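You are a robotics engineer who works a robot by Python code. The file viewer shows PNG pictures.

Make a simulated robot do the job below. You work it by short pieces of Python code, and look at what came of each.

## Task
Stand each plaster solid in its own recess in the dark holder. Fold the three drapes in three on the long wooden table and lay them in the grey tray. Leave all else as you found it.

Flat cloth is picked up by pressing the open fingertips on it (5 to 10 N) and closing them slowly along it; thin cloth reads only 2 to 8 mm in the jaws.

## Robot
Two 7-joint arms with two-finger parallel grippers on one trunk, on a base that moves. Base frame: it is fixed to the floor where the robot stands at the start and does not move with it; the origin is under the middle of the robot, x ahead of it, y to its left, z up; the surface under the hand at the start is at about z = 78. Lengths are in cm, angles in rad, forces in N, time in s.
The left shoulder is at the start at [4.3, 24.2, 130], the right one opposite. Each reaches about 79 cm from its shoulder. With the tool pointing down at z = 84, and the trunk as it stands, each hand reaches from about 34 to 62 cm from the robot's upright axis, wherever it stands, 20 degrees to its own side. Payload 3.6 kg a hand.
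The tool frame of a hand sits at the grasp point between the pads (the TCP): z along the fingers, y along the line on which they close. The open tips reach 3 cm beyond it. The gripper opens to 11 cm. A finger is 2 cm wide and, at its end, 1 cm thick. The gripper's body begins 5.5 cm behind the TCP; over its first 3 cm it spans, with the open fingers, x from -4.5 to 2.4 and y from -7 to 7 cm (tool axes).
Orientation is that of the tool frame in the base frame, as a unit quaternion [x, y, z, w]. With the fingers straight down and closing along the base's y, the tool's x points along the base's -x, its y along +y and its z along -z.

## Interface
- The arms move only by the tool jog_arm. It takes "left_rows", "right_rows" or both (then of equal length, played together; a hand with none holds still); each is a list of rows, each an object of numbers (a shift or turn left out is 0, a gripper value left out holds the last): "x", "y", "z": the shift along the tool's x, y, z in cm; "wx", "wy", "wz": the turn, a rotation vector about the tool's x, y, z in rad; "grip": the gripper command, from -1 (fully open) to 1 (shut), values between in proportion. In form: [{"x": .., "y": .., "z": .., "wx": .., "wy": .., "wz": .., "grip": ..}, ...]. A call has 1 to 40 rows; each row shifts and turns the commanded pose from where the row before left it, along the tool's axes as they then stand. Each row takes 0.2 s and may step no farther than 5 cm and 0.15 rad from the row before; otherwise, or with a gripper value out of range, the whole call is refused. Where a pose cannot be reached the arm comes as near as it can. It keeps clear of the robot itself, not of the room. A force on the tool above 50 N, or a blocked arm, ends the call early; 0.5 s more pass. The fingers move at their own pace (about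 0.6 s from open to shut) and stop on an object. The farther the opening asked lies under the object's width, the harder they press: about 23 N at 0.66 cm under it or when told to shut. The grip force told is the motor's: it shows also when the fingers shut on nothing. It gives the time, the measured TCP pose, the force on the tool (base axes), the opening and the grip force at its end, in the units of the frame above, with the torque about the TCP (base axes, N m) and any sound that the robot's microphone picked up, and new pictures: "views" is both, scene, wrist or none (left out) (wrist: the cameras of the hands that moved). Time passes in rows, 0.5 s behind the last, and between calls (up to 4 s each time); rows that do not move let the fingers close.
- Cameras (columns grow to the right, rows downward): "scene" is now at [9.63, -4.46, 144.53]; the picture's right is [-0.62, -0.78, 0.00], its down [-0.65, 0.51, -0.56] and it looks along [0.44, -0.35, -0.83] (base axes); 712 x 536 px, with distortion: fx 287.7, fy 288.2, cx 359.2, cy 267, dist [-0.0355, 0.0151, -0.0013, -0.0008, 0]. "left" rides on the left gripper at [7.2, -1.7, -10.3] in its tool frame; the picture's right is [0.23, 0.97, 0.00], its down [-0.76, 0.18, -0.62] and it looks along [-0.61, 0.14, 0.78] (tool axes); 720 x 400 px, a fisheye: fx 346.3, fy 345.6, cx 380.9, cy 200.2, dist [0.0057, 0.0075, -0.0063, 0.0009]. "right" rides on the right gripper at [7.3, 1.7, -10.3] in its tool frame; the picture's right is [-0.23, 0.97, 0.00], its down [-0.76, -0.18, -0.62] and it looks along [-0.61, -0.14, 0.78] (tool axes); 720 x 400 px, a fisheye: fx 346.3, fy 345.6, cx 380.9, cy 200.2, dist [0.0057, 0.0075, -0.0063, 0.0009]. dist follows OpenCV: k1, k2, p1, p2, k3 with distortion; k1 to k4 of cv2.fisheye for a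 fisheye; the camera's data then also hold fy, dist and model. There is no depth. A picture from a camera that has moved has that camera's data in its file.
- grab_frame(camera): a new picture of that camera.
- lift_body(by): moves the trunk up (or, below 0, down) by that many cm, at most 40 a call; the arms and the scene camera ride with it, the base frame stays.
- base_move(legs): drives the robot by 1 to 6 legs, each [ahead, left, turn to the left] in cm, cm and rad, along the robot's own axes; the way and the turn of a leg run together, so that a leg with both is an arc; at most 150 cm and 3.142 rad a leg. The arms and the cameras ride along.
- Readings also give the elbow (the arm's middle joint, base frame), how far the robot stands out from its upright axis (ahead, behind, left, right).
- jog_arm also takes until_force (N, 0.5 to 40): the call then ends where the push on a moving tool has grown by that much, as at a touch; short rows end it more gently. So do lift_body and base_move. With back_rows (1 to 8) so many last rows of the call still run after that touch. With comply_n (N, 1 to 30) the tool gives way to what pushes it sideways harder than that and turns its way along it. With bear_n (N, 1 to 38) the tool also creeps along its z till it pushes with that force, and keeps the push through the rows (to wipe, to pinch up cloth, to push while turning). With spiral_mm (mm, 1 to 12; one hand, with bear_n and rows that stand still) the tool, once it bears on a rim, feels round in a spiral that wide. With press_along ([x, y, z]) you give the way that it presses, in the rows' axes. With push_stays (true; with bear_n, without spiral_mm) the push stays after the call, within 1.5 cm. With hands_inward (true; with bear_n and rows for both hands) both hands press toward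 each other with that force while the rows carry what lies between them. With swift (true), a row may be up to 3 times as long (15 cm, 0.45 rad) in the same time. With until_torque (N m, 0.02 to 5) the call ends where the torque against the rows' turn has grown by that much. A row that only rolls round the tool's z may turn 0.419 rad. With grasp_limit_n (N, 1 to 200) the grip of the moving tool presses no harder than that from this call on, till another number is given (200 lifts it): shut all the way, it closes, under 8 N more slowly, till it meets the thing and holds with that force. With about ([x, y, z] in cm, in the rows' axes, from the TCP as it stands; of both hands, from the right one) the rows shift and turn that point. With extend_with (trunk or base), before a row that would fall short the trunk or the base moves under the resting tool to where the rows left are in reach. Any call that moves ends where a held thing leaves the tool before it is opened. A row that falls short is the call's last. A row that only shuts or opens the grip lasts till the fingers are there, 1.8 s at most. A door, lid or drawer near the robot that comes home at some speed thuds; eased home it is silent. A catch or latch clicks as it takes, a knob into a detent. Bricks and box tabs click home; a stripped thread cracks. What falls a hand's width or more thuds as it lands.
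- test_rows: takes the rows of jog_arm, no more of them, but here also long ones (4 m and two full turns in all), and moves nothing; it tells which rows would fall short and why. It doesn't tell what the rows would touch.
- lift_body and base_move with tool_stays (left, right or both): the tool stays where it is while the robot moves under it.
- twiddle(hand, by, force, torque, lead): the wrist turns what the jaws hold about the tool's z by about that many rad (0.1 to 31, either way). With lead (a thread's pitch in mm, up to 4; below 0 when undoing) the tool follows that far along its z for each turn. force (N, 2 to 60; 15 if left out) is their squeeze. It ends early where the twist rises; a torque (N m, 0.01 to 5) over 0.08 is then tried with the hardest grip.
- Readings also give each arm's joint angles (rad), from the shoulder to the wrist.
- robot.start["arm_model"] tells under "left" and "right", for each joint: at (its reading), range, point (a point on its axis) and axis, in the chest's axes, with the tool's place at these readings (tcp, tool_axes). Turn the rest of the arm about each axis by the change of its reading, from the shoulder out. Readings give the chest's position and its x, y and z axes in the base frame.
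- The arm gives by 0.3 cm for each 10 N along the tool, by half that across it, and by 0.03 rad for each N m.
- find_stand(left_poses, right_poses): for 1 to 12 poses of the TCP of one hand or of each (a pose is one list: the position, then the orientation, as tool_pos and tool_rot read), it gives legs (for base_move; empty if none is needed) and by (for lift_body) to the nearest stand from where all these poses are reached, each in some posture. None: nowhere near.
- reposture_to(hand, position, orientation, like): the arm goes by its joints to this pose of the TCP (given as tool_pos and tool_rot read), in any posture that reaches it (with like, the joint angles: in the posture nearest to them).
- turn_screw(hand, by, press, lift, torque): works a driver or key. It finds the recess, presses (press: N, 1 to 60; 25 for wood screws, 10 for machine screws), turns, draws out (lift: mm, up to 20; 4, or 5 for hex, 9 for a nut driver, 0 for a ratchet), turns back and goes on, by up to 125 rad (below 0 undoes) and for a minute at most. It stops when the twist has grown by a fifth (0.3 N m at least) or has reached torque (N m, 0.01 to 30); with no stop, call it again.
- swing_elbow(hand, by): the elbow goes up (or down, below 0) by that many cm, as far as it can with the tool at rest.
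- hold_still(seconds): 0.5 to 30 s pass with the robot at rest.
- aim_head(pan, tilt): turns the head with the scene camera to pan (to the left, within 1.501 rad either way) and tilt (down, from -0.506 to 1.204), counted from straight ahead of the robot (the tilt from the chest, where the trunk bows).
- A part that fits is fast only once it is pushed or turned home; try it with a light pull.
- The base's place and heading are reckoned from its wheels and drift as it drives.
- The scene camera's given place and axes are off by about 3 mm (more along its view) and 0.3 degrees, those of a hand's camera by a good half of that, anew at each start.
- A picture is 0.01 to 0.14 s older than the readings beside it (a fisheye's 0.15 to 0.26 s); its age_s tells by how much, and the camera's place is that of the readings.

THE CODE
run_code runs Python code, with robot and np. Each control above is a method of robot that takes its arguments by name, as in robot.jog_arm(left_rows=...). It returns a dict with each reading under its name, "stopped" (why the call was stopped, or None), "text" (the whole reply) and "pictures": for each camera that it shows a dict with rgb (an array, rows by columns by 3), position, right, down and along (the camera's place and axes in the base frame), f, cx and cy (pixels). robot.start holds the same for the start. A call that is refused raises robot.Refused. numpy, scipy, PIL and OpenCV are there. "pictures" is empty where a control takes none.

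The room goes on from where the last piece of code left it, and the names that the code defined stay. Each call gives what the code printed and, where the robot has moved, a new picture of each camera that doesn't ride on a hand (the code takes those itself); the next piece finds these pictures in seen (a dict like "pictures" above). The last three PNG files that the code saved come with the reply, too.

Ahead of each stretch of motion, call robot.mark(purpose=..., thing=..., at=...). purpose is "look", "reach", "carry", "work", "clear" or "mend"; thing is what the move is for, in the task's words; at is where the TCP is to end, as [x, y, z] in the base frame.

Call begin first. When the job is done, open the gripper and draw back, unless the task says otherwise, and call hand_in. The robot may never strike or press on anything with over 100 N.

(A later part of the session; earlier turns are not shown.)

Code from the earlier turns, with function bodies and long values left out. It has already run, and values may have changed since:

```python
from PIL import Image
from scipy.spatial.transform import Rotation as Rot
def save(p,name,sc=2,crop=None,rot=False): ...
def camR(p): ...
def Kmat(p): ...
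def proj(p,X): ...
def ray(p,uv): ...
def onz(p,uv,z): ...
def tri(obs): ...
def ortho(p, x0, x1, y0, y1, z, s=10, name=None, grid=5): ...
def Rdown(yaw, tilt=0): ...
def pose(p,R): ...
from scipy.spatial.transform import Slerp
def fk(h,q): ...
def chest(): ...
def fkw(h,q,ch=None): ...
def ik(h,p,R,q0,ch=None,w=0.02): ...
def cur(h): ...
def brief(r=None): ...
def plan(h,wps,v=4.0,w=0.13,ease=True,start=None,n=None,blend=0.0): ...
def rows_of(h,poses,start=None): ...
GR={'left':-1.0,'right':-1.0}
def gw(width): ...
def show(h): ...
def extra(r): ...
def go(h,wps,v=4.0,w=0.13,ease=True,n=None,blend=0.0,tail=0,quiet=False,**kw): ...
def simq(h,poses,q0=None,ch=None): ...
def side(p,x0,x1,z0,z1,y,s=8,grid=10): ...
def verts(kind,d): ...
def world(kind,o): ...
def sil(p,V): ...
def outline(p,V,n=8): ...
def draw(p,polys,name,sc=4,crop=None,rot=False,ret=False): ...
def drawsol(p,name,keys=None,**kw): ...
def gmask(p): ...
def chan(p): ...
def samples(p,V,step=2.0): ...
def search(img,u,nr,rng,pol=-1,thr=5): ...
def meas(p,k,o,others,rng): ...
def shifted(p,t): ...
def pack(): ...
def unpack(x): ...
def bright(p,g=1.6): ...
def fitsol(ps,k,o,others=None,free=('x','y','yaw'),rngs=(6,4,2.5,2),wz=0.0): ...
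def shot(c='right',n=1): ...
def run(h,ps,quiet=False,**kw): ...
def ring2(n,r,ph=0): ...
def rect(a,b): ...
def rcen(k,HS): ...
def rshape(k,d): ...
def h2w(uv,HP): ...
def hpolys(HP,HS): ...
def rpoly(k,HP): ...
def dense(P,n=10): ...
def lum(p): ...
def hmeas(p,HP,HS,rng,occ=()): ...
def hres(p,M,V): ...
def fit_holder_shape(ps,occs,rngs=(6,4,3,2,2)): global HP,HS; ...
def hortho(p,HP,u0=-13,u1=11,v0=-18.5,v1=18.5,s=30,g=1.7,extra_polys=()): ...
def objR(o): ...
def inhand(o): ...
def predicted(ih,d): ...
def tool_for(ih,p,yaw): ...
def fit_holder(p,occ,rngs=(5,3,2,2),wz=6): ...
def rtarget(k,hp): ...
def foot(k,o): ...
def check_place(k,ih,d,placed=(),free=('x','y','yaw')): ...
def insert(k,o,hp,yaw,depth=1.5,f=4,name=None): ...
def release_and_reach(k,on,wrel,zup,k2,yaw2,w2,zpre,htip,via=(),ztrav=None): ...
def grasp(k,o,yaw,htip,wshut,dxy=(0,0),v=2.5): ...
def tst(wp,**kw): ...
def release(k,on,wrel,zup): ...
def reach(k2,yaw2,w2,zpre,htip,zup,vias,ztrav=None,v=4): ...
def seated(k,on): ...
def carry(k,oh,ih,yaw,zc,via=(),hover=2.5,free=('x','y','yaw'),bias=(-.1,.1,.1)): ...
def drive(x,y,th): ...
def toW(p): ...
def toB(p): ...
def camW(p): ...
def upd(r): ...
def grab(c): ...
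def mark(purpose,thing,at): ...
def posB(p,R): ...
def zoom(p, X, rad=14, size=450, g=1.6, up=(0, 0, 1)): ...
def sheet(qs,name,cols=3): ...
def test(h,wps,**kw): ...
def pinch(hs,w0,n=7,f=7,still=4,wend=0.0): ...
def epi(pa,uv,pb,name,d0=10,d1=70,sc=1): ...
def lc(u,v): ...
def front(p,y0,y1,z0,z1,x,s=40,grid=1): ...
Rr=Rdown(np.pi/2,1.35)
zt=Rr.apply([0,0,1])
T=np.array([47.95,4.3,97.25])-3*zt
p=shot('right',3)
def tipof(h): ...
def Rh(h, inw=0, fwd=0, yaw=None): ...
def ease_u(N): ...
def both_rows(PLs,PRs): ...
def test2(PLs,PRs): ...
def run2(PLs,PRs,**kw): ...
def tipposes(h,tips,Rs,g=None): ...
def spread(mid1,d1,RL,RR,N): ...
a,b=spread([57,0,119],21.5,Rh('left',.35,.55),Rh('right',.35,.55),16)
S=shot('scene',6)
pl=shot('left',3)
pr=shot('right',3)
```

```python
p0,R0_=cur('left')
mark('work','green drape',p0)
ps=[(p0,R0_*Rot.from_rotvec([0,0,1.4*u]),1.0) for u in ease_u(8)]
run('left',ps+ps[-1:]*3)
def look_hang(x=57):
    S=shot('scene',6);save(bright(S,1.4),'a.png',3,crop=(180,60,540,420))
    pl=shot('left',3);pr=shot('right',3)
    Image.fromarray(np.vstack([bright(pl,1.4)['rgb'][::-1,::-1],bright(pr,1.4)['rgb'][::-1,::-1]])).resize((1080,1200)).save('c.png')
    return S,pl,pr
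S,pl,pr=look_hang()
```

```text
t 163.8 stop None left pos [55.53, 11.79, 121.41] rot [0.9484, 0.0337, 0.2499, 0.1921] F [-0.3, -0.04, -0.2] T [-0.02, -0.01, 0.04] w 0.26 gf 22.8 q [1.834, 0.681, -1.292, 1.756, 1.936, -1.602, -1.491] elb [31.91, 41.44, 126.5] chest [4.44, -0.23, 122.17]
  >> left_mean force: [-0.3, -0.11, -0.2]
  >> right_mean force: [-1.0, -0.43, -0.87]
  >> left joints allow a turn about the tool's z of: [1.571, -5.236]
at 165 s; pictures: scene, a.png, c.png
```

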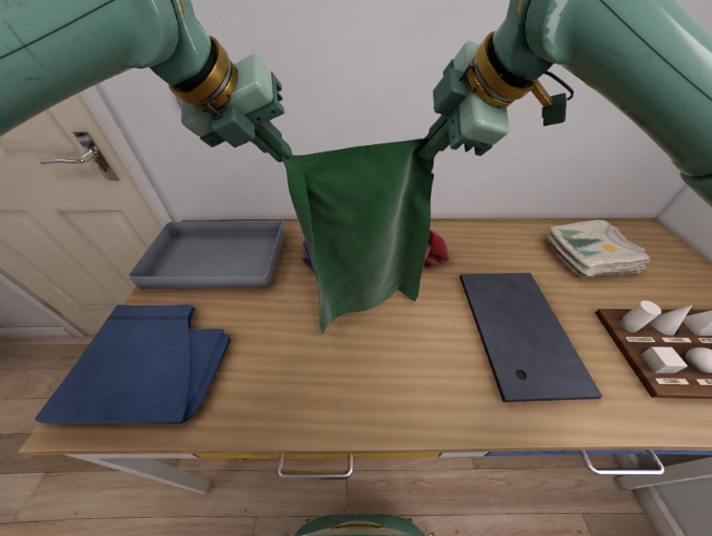

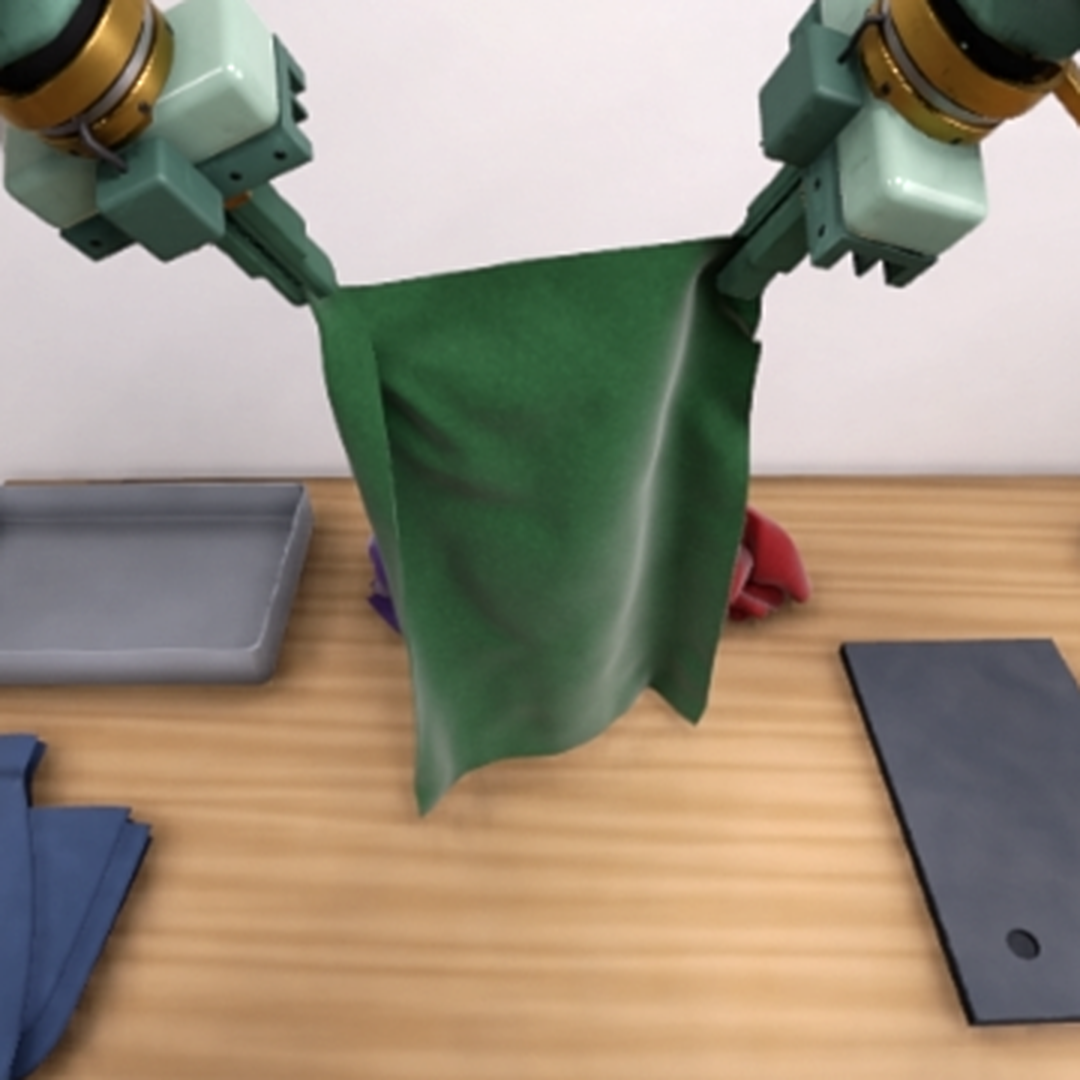

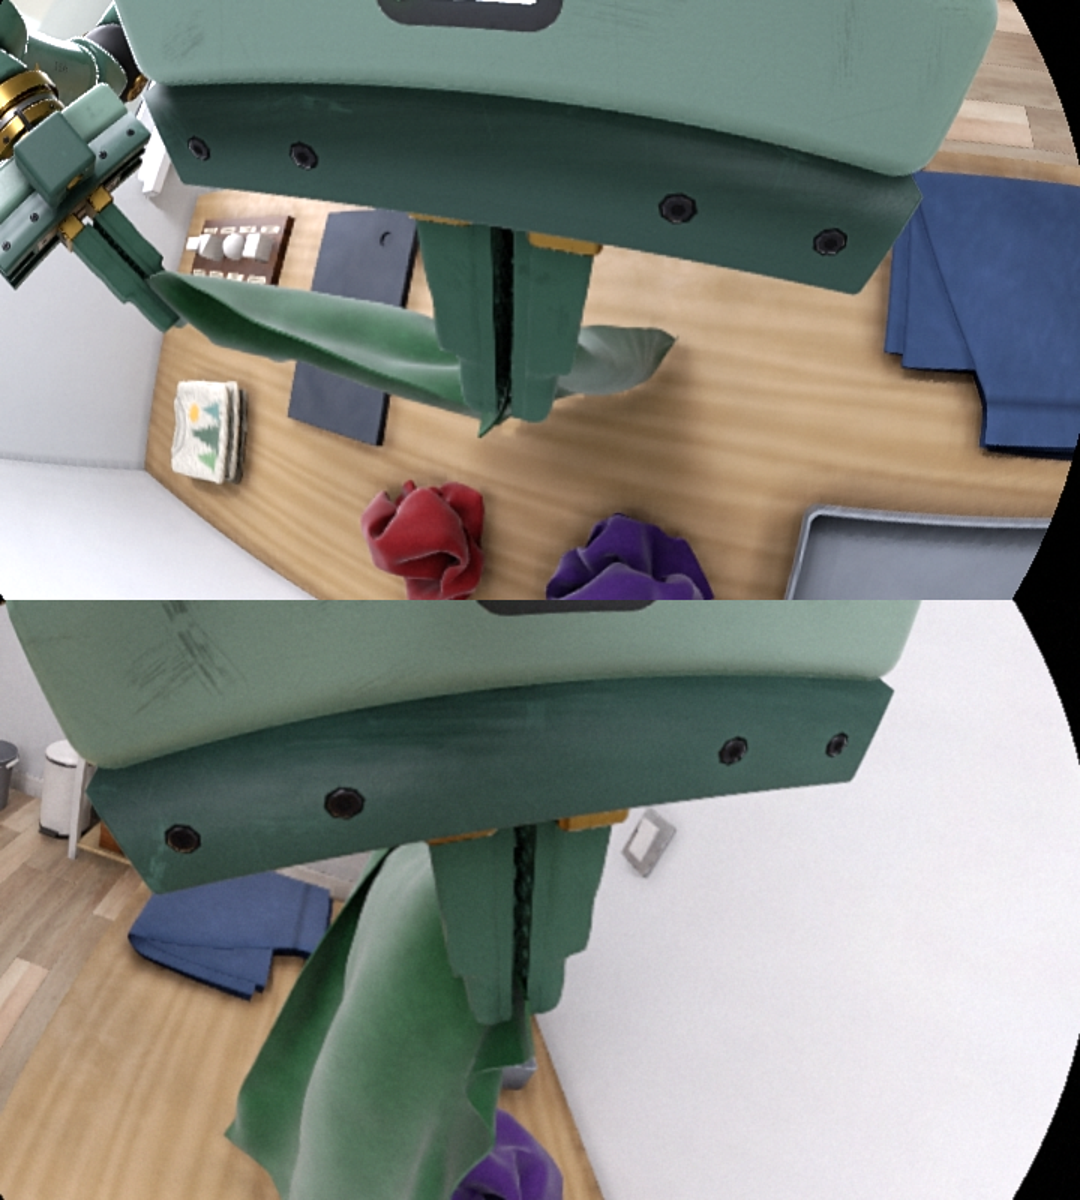

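```python
def sc(u,v): return (180+u/3-.33,60+v/3-.33)
def hl(u,v): return (719.5-u/1.5,399.5-v/1.5)
def hr(u,v): return (719.5-u/1.5,399.5-(v-600)/1.5)
print('D',tri([(S,sc(424,815)),(pl,hl(676,339)),(pr,hr(226,1133))]))
p0,R0_=cur('left');p1,R1_=cur('right')
mark('work','green drape',p0)
U=ease_u(5)
a=[(p0+np.array([0,.5,.8])*u,R0_*Rot.from_rotvec([0,0,.75*u]),1.0) for u in U];b=[(p1+np.array([0,0,-.8])*u,R1_,1.0) for u in U]
assert test2(a,b)
run2(a+a[-1:]*3,b+b[-1:]*3)
S,pl,pr=look_hang()
```

```text
D (array([49.972,  8.034, 80.065]), [array([2.2, 0.6]), array([-2.1,  1.7]), array([-2.7,  1.1])])
5 rows: every row is in reach
Traceback (most recent call last):
  File "code68", line 11, in <module>
    run2(a+a[-1:]*3,b+b[-1:]*3)
    ~~~~^^^^^^^^^^^^^^^^^^^^^^^
  File "code65", line 19, in run2
    r=upd(robot.jog_arm(**both_rows(PLs,PRs),**kw));GR['left']=PLs[-1][2];GR['right']=PRs[-1][2];show('left');show('right');extra(r);return r
          ~~~~~~~~~~~~~^^^^^^^^^^^^^^^^^^^^^^^^^^^
Refused: row 2 steps farther than a row can; nothing moved
at 165 s; pictures: scene
```

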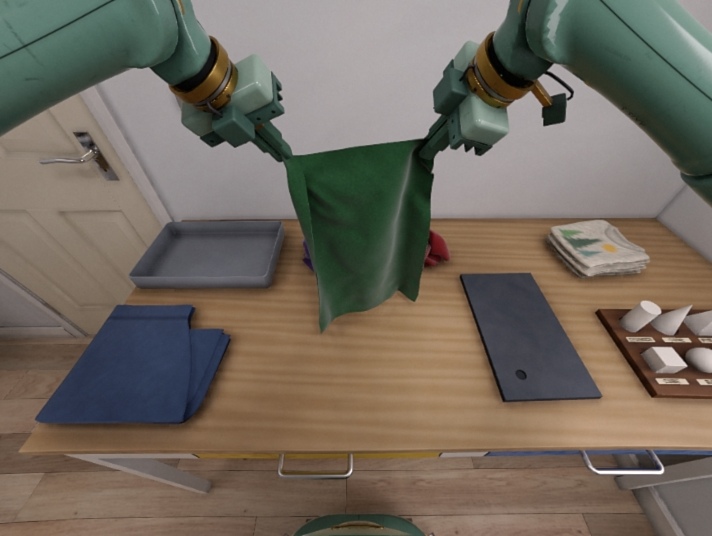

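```python
U=ease_u(7)
a=[(p0+np.array([0,.5,1.6])*u,R0_*Rot.from_rotvec([0,0,.75*u]),1.0) for u in U];b=[(p1,R1_,1.0) for u in U]
assert test2(a,b)
run2(a+a[-1:]*3,b+b[-1:]*3)
S,pl,pr=look_hang()
```

```text
7 rows: every row is in reach
t 167.4 stop None left pos [55.47, 12.24, 123.06] rot [0.8949, -0.3153, 0.304, 0.0854] F [-0.27, -0.24, -0.5] T [-0.06, -0.04, 0.03] w 0.26 gf 22.6 q [1.801, 0.663, -1.19, 1.733, 1.963, -1.71, -2.217] elb [32.26, 40.99, 126.0] chest [4.44, -0.23, 122.17]
t 167.4 stop None right pos [55.45, -11.65, 121.5] rot [-0.7041, 0.6368, -0.0703, 0.3063] F [-0.98, -0.23, -1.0] T [0.09, -0.13, -0.02] w 0.23 gf 23.3 q [1.679, 0.614, -1.07, 1.756, 1.906, -1.81, -0.009] elb [33.42, -40.24, 123.1] chest [4.44, -0.23, 122.17]
  >> left_mean force: [-0.36, -0.18, -0.33]
  >> right_mean force: [-0.97, -0.13, -0.93]
  >> left joints allow a turn about the tool's z of: [0.873, -5.934]
  >> right joints allow a turn about the tool's z of: [3.142, -3.142]
at 167 s; pictures: scene, a.png, c.png
```

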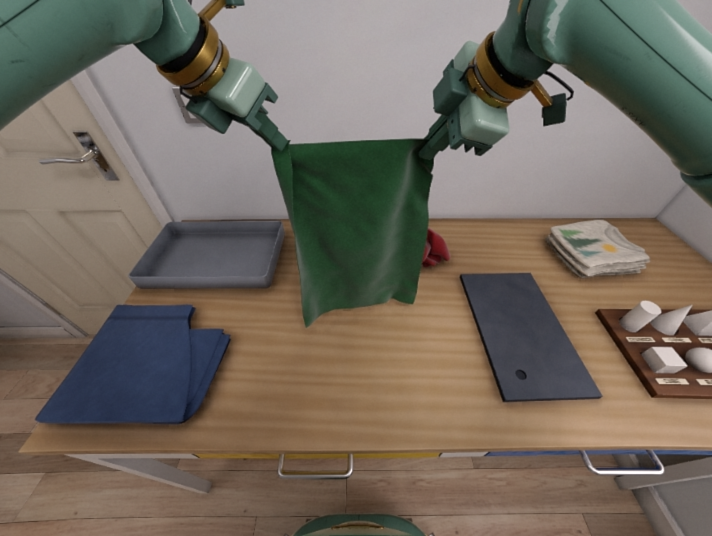

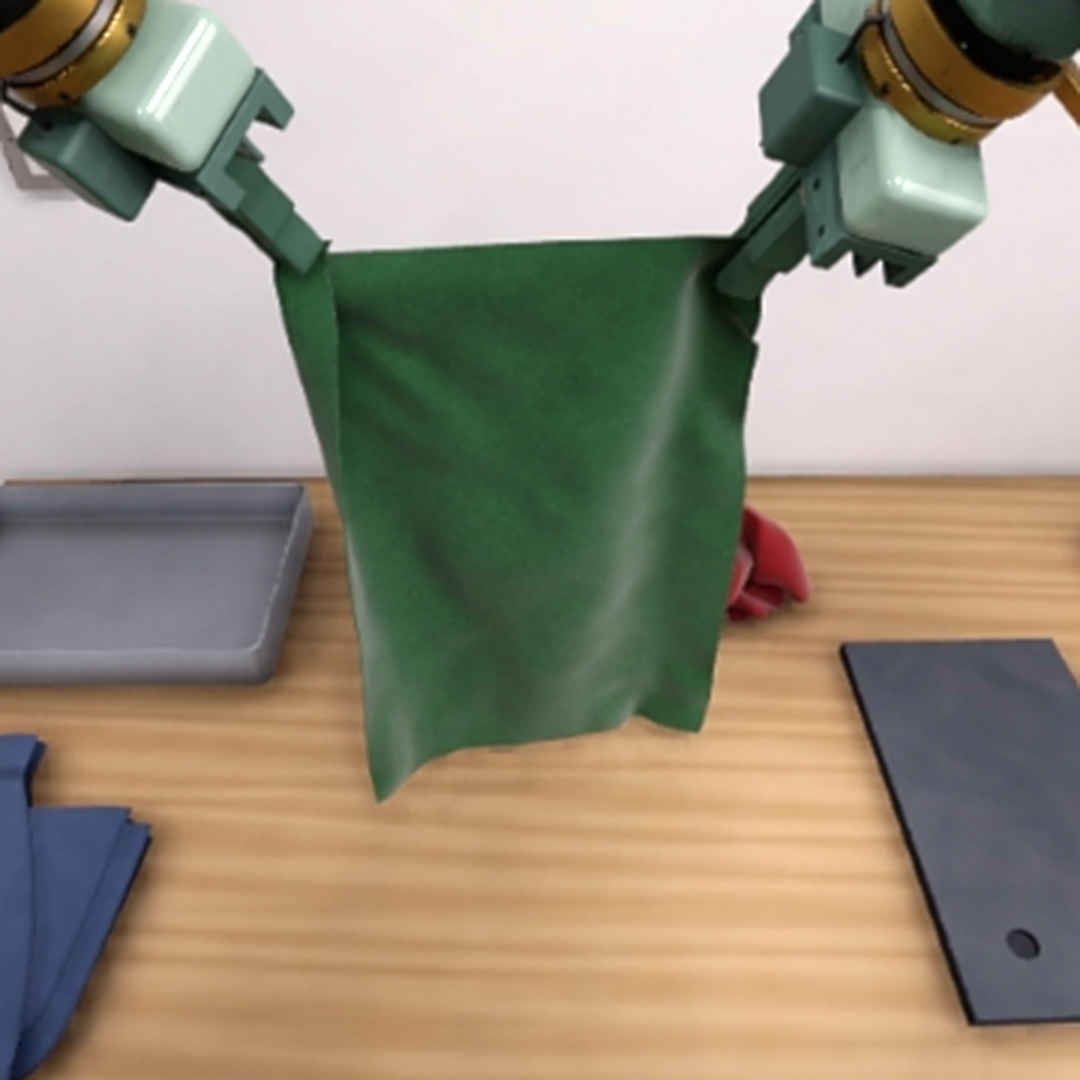

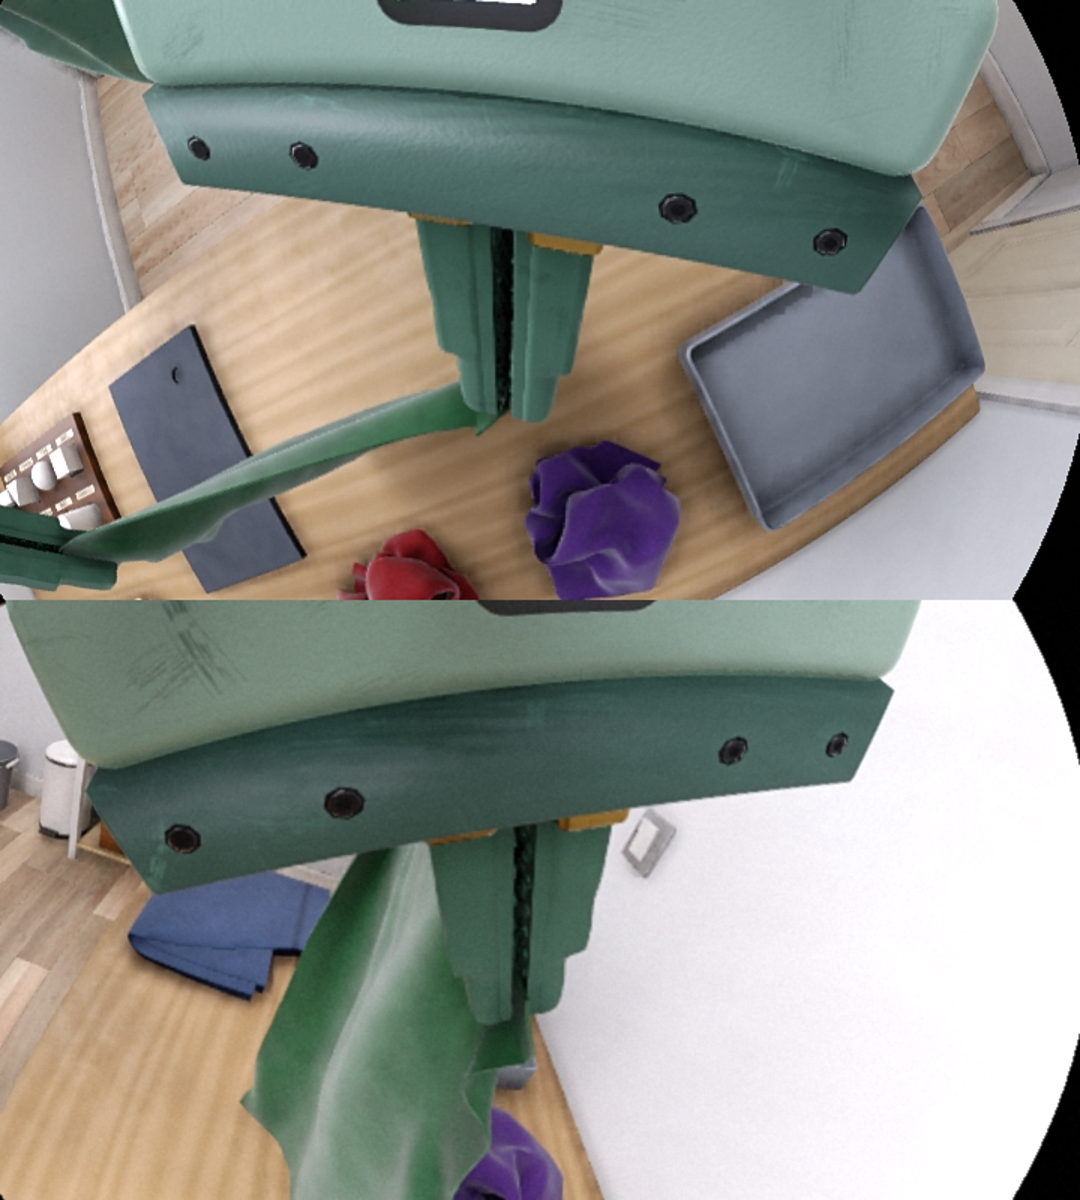

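```python
print('D',tri([(S,sc(380,801)),(pr,hr(241,1102))]),tipof('left'),tipof('right'))
ROLL={'left':2.15,'right':0.0};MO={'left':0.4,'right':2.0}
def Rg(h,inw,fwd): return Rh(h,inw,fwd)*Rot.from_rotvec([0,0,ROLL[h]])
def lay_path(keys,ys,N):
    # keys: (x, height of the held EDGE over the table, inw, fwd); the cloth hangs below the hands
    K=np.array(keys,float);d=np.r_[0,np.cumsum(np.hypot(*np.diff(K[:,:2],axis=0).T))];out={}
    for h in('left','right'):
        t0=tipof(h);R0_=cur(h)[1];tips=[];Rs=[]
        k0=K[0];e0=t0-np.array([k0[0],ys[h],ZT+k0[1]-MO[h]]);dR=(Rg(h,k0[2],k0[3]).inv()*R0_).as_rotvec()
        for u in ease_u(N):
            s=u*d[-1];b=min(2,s,d[-1]-s);k=[np.interp(np.linspace(s-b,s+b,7),d,K[:,i]).mean() for i in range(4)];f=max(0,1-3*u)
            tips.append(np.array([k[0],ys[h],ZT+k[1]-MO[h]])+e0*f);Rs.append(Rg(h,k[2],k[3])*Rot.from_rotvec(dR*f))
        out[h]=tipposes(h,tips,Rs)
    return out['left'],out['right']
ZT=78.3
YS={'left':11.3,'right':-10.7}
a,b=lay_path([(57,42.6,.35,.55),(55.5,38.5,.35,.55),(45,30,.3,.3),(30,13,.15,-.1)],YS,16)
test2(a,b)
```

```text
D (array([50.707, 11.757, 80.755]), [array([0.7, 0.8]), array([-1.1,  1.1])]) [ 56.941  11.206 120.658] [ 56.917 -10.625 119.093]
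16 rows: every row is in reach
at 167 s; pictures: scene
```

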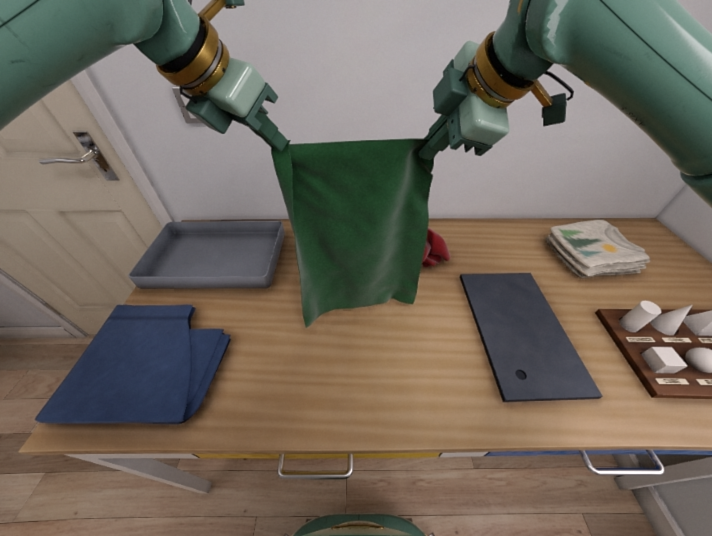

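```python
a,b=lay_path([(57,42.6,.35,.55),(63,41.8,.35,.6),(62,38,.35,.55),(46,33,.3,.35),(38,24,.25,.15),(30.5,13.5,.15,-.1)],YS,24)
assert test2(a,b)
mark('work','green drape',a[-1][0])
run2(a,b)
def look_flat(name='b.png',x0=24,x1=68,y0=-22,y1=22,z=78.4):
    S=shot('scene',6);ortho(bright(S,1.5),x0,x1,y0,y1,z,s=20,name=name,grid=2)
    pl=shot('left',3);pr=shot('right',3)
    Image.fromarray(np.vstack([bright(pl,1.4)['rgb'][::-1,::-1],bright(pr,1.4)['rgb'][::-1,::-1]])).resize((1080,1200)).save('c.png')
    return S,pl,pr
S,pl,pr=look_flat()
```

```text
24 rows: every row is in reach
t 172.7 stop None left pos [30.78, 11.85, 94.36] rot [0.9552, -0.2815, -0.0284, 0.087] F [-0.11, -0.72, -0.3] T [0.04, -0.02, 0.01] w 0.26 gf 23.5 q [1.4, 0.764, -1.609, 2.323, 1.862, -1.665, -1.656] elb [29.81, 43.49, 114.9] chest [4.41, -0.23, 122.18]
t 172.7 stop None right pos [30.84, -11.21, 92.73] rot [-0.7016, 0.7071, 0.0864, 0.0184] F [0.1, 0.01, -0.2] T [0.04, -0.0, 0.0] w 0.21 gf 23.5 q [1.253, 0.723, -1.511, 2.293, 1.819, -1.765, 0.534] elb [29.4, -42.79, 111.4] chest [4.41, -0.23, 122.18]
  >> left joints allow a turn about the tool's z of: [1.396, -4.712]
  >> right joints allow a turn about the tool's z of: [2.443, -3.665]
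at 173 s; pictures: scene, b.png, c.png
```

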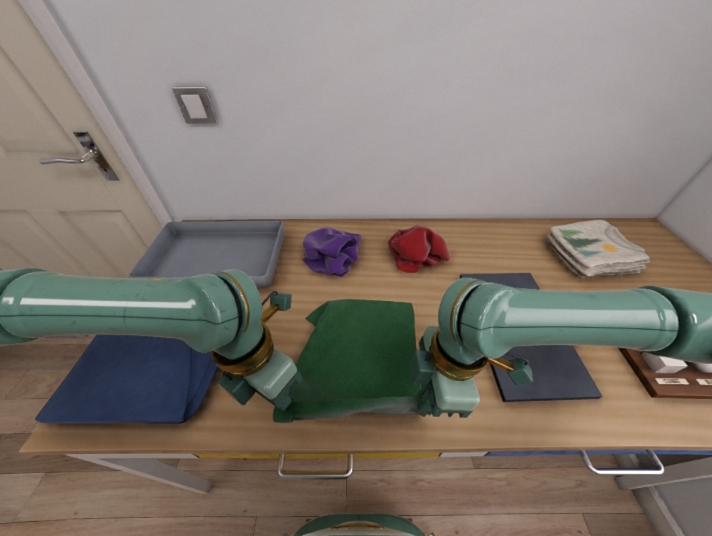

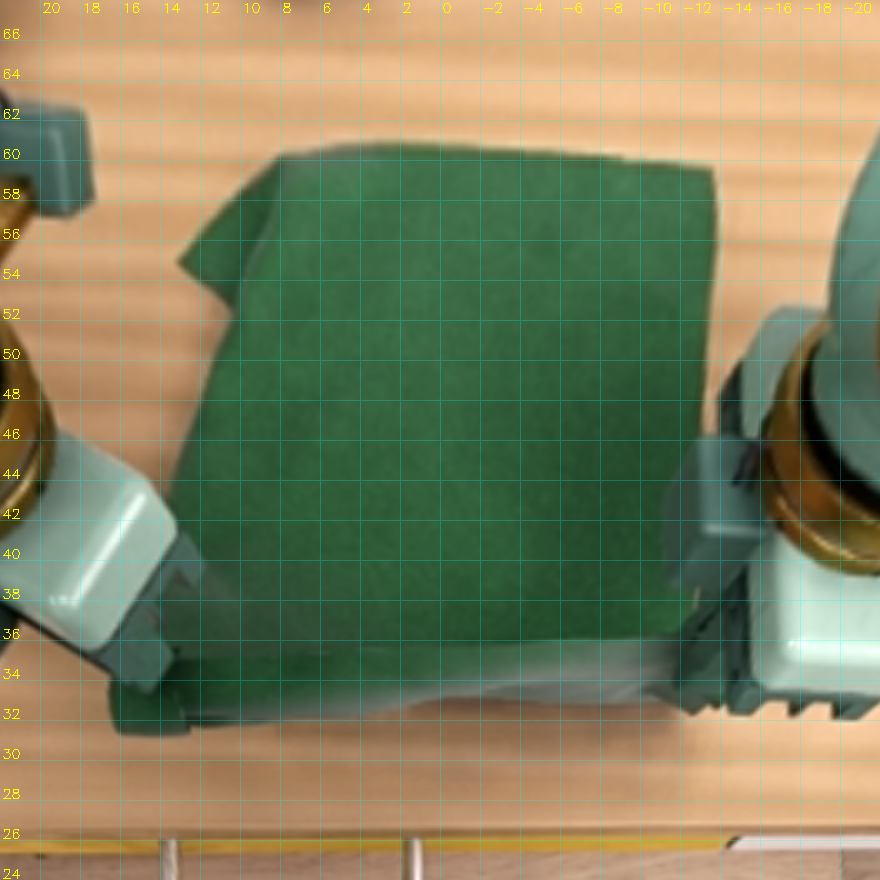

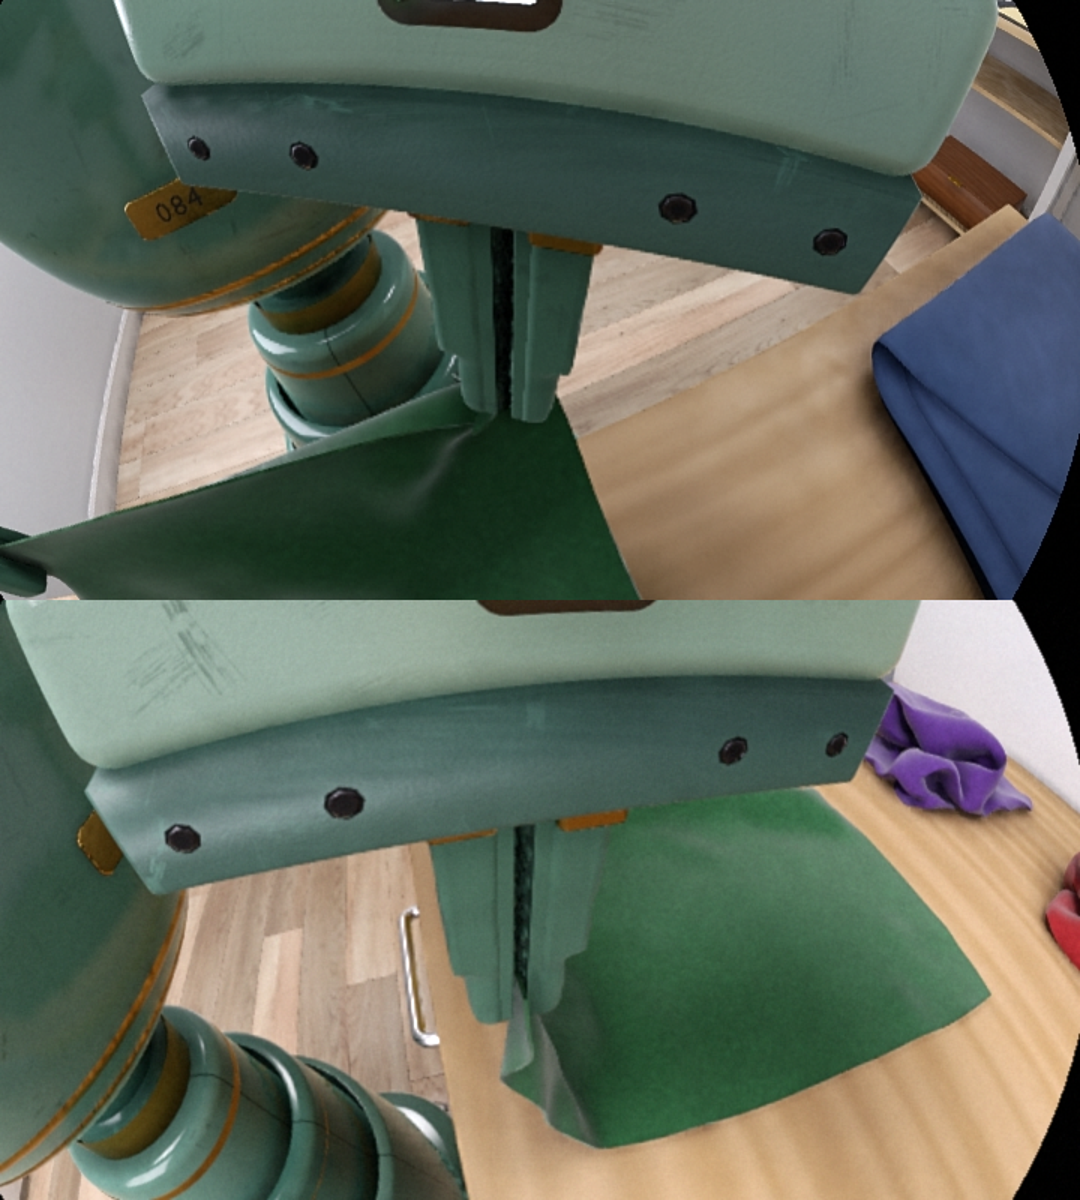

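```python
print('C by right cam',onz(pr,hr(991,995),78.4),'side',onz(pr,hr(600,1147),78.5))
def arc_path(xf,xe,ys,zend,ori1,N,MOs,shrink=.08,Rfun=None):
    # swing the held tips about the fold line xf so that the edge lands at xe
    out={}
    for h in('left','right'):
        t0=tipof(h);R0_=cur(h)[1];R1_=(Rfun or Rg)(h,*ori1);sl=Slerp([0,1],Rot.concatenate([R0_,R1_]))
        xf_=xf[h] if isinstance(xf,dict) else xf;xe_=xe[h] if isinstance(xe,dict) else xe
        sg=np.sign(xe_-xf_);v0=np.array([t0[0]-xf_,t0[2]-zend]);r0=np.linalg.norm(v0);a0=np.arctan2(max(v0[1],0),v0[0]*sg);r1=abs(xe_-xf_)-MOs[h]
        tips=[];U=ease_u(N)
        for u in U:
            r=(r0+(r1-r0)*u)*(1-shrink*np.sin(np.pi*u));an=a0*(1-u)
            tips.append([xf_+sg*r*np.cos(an),t0[1]+(ys[h]-t0[1])*min(1,2*u),zend+r*np.sin(an)])
        out[h]=tipposes(h,tips,sl(np.minimum(U,1)))
    return out['left'],out['right']
a,b=arc_path(33.3,46.1,YS,79.3,(.15,-.4),13,MO)
assert test2(a,b)
mark('work','green drape',a[-1][0])
run2(a,b)
S,pl,pr=look_flat()
```

```text
C by right cam [[ 59.529 -14.682  78.4  ]] side [[ 32.941 -12.912  78.5  ]]
13 rows: every row is in reach
t 175.7 stop None left pos [47.0, 11.74, 82.11] rot [0.9407, -0.2653, -0.1679, 0.1281] F [-0.58, -0.18, -0.3] T [0.03, -0.04, 0.0] w 0.26 gf 23.1 q [1.234, 0.368, -1.541, 1.136, 2.168, -1.747, -2.424] elb [33.45, 32.48, 108.8] chest [4.45, -0.22, 122.16]
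t 175.7 stop None right pos [45.26, -11.21, 82.03] rot [-0.6811, 0.7014, 0.1908, -0.0876] F [1.12, -0.06, 0.0] T [0.01, 0.09, 0.02] w 0.21 gf 22.9 q [1.148, 0.384, -1.417, 1.232, 2.086, -1.822, -0.166] elb [32.3, -33.45, 106.89] chest [4.45, -0.22, 122.16]
  >> left joints allow a turn about the tool's z of: [0.698, -5.934]
  >> right joints allow a turn about the tool's z of: [3.665, -2.967]
at 176 s; pictures: scene, b.png, c.png
```

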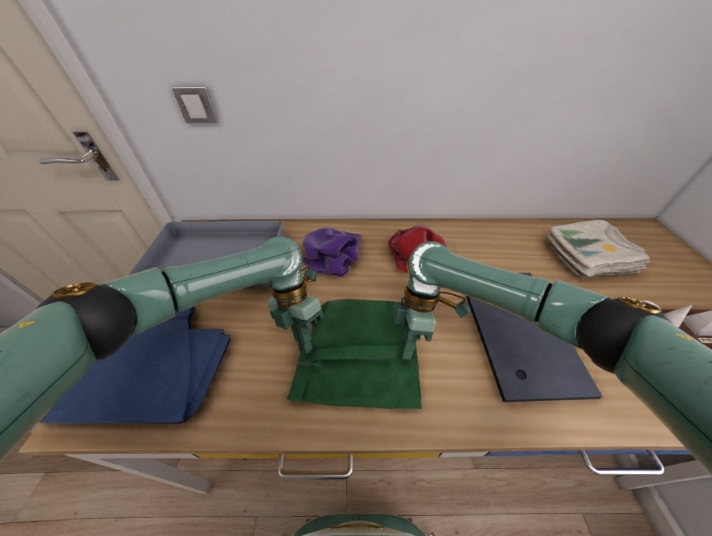

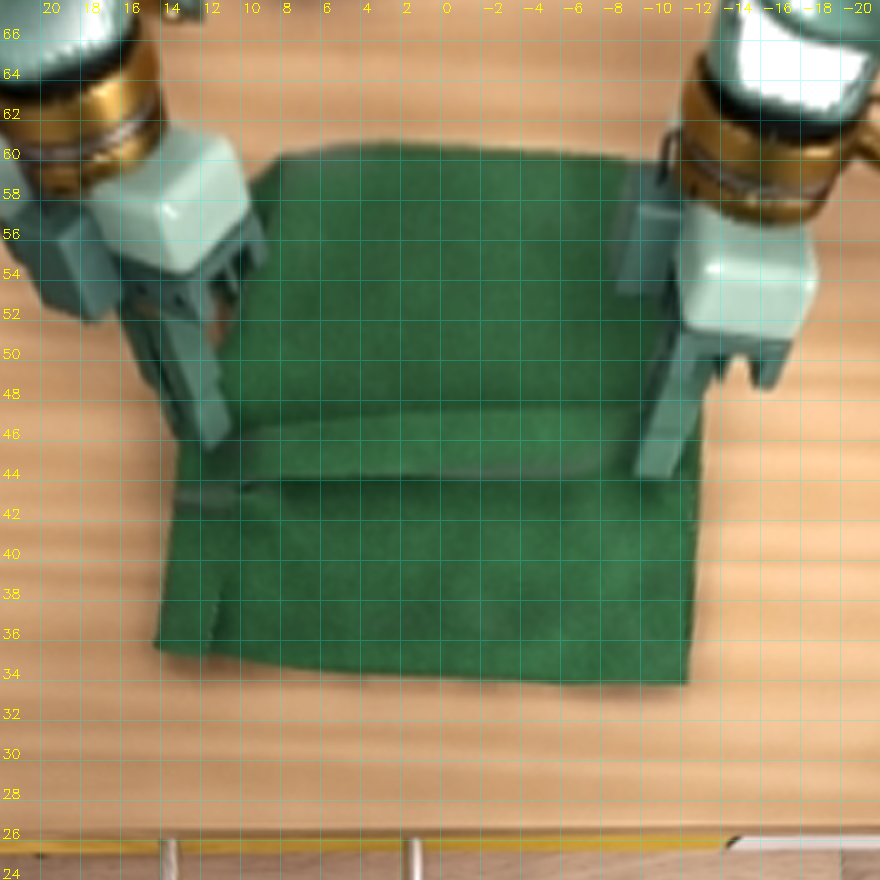

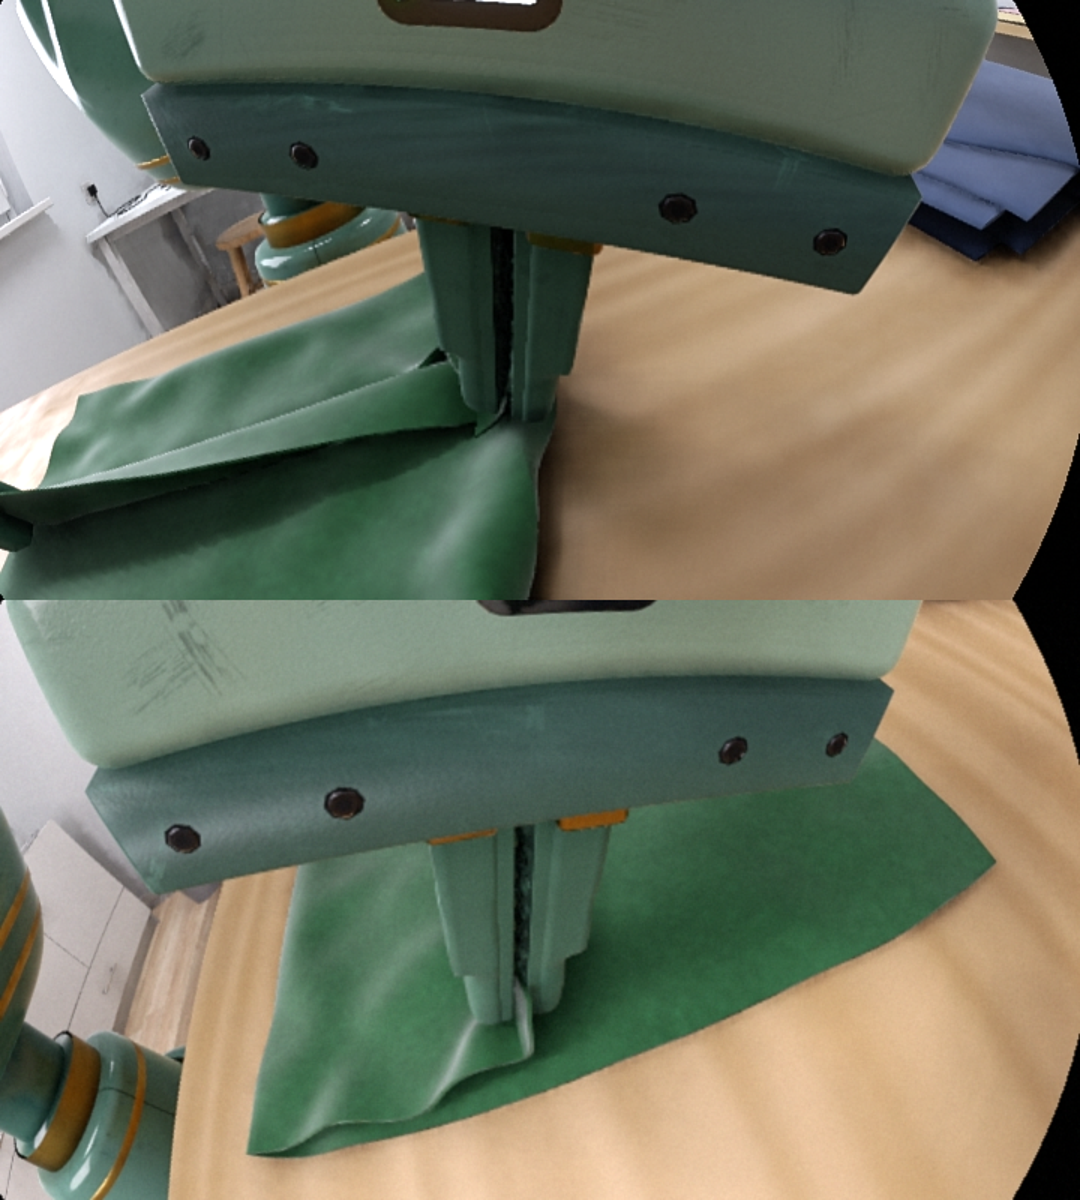

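```python
def pad(A,n,front=0): return [A[0]]*front+A+[A[-1]]*(n-len(A)-front)
def plan2(wl,wr,**kw):
    n=max(len(plan('left',wl,**kw)),len(plan('right',wr,**kw)));return plan('left',wl,n=n,**kw),plan('right',wr,n=n,**kw)
pL,RL=cur('left');pR,RR=cur('right')
RLa=Rdown(-np.pi/2,1.15)
GR['left']=gw(2.5)
wl=[(pL+[1.2,.5,4],RL,None),([47,22,93],Rdown(-2.6,.3),gw(4)),([47,25,97],RLa,gw(4))]
wr=[(pR+[0,0,3],RR),([46,-6,100],Rh('right',0,0)),([47,-2,124],Rh('right',0,.15))]
a,b=plan2(wl,wr,blend=1,w=.14)
ok=test2(a,b);GR['left']=1.0;assert ok
mark('mend','green drape',[47,25,97])
run('left',[(pL,RL,gw(2.5))],quiet=True)
run2(a+a[-1:]*2,b+b[-1:]*2)
S,pl,pr=look_hang()
```

```text
20 rows: every row is in reach
  >> left_mean force: [-0.49, -0.05, -0.3]
  >> right_mean force: [1.03, -0.16, 0.02]
  >> left joints allow a turn about the tool's z of: [0.698, -5.934]
t 180.8 stop None left pos [47.0, 24.96, 97.09] rot [0.5949, 0.5941, -0.382, 0.3837] F [-0.28, -0.14, -0.3] T [-0.03, 0.01, 0.03] w 3.95 gf 0.0 q [1.026, 1.094, -1.194, 1.517, 2.864, -1.312, -1.269] elb [20.12, 50.5, 112.49] chest [4.46, -0.21, 122.12]
t 180.8 stop None right pos [47.26, -2.02, 124.0] rot [-0.7052, 0.7055, -0.0488, 0.0513] F [0.04, -0.3, -0.7] T [0.03, 0.03, 0.0] w 0.21 gf 23.2 q [2.105, 0.213, -1.449, 1.447, 2.608, -2.218, 0.496] elb [34.71, -28.08, 134.81] chest [4.46, -0.21, 122.12]
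  >> left_mean force: [-0.47, -0.18, -0.01]
  >> right_mean force: [-0.02, -0.31, -0.39]
  >> left joints allow a turn about the tool's z of: [2.967, -4.189]
  >> right joints allow a turn about the tool's z of: [2.967, -4.014]
at 182 s; pictures: scene, a.png, c.png
```

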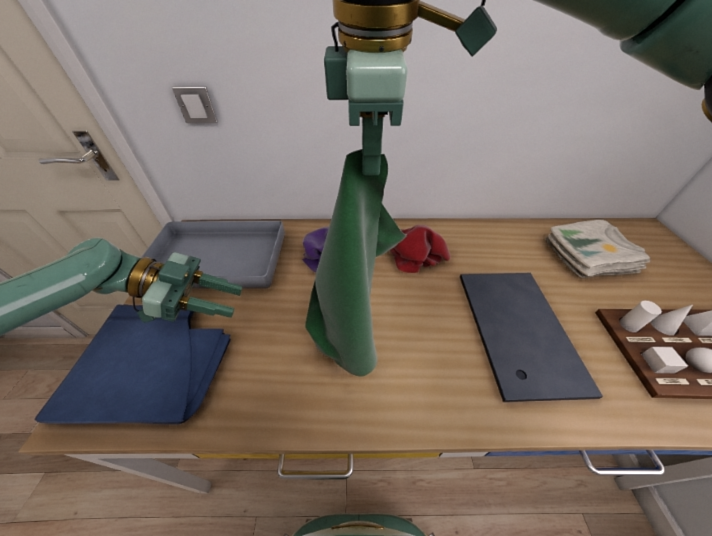

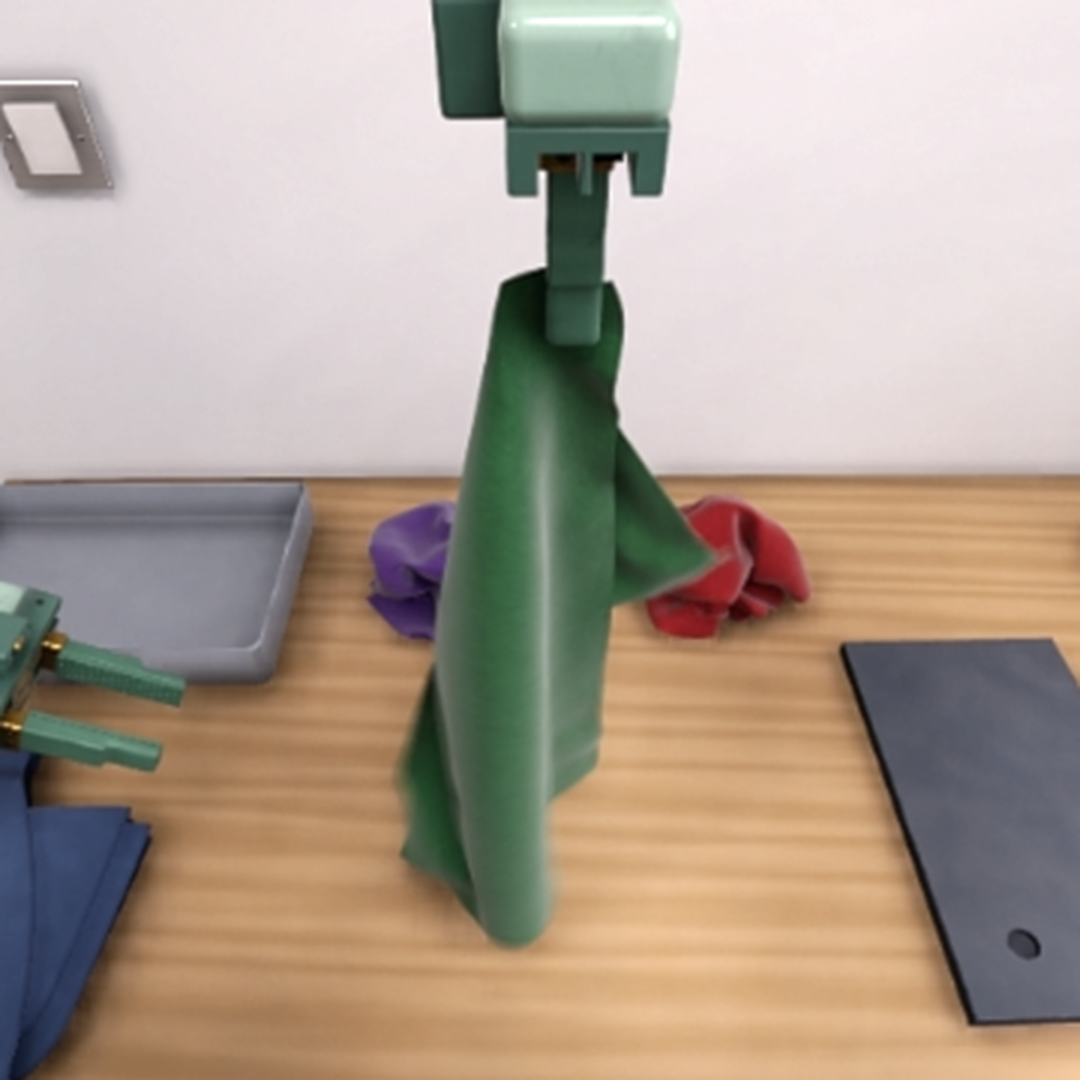

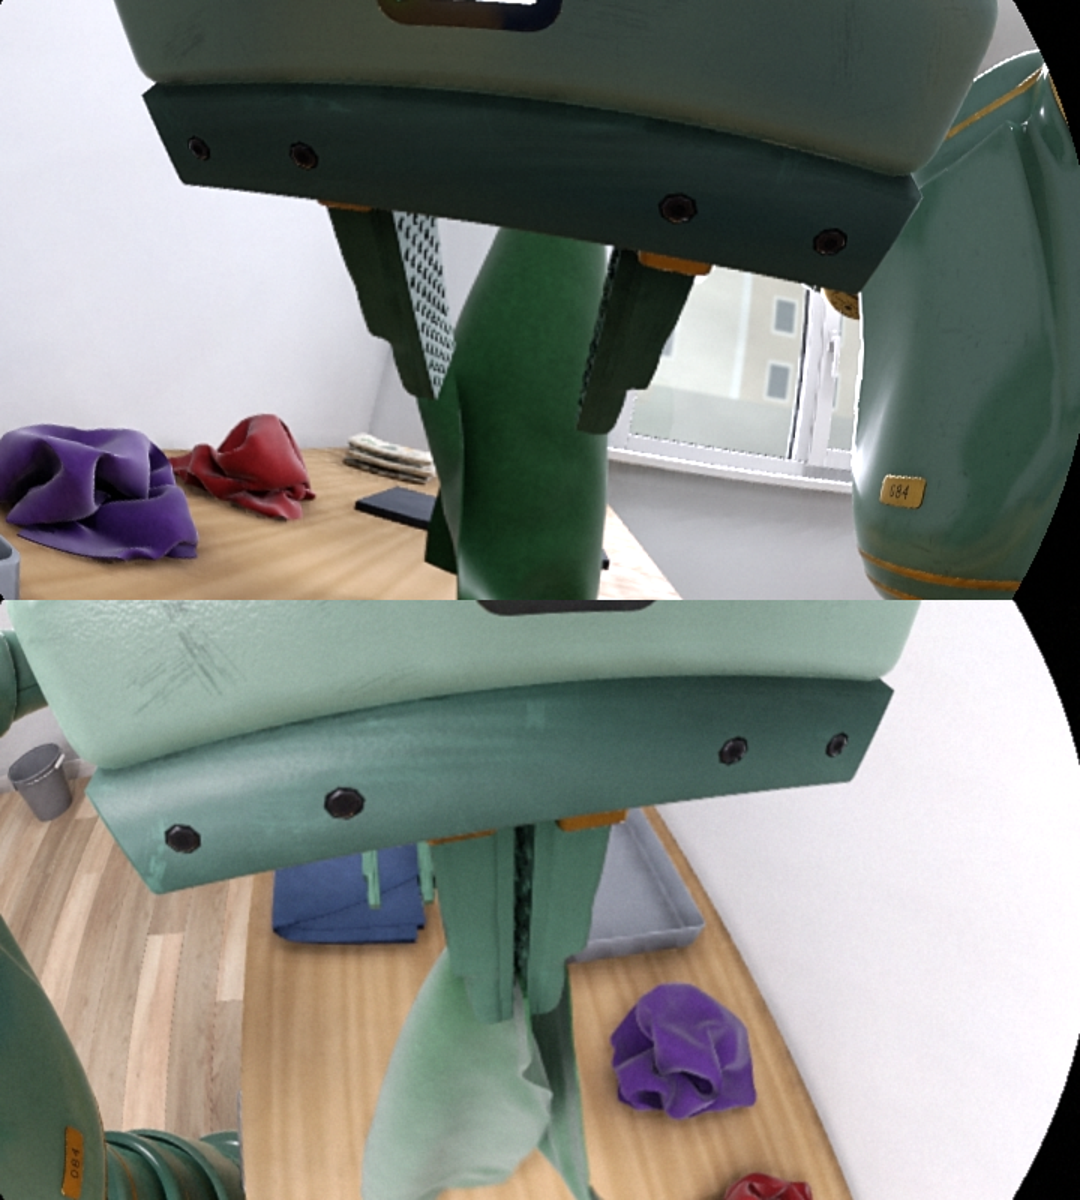

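```python
print(tri([(S,sc(718,553)),(pr,hr(592,1188))]))
print(tri([(S,sc(718,553)),(pl,hl(420,398))]))
Za=zoom(S,[50,-4,98],rad=14,size=700,g=1.8);Zb=zoom(pr,[50,-4,98],rad=14,size=700,g=1.8,up=(1,0,0));Zc=zoom(pl,[50,-4,98],rad=14,size=700,g=2.2)
sheet([Za,Zb,Zc],'a.png',2)
```

```text
(array([ 52.487,  -8.777, 105.666]), [array([-9.9, -4.8]), array([  5. , -21.7])])
(array([ 60.2  , -13.267,  96.112]), [array([1.1, 5.9]), array([4.6, 7.2])])
at 182 s; pictures: a.png
```

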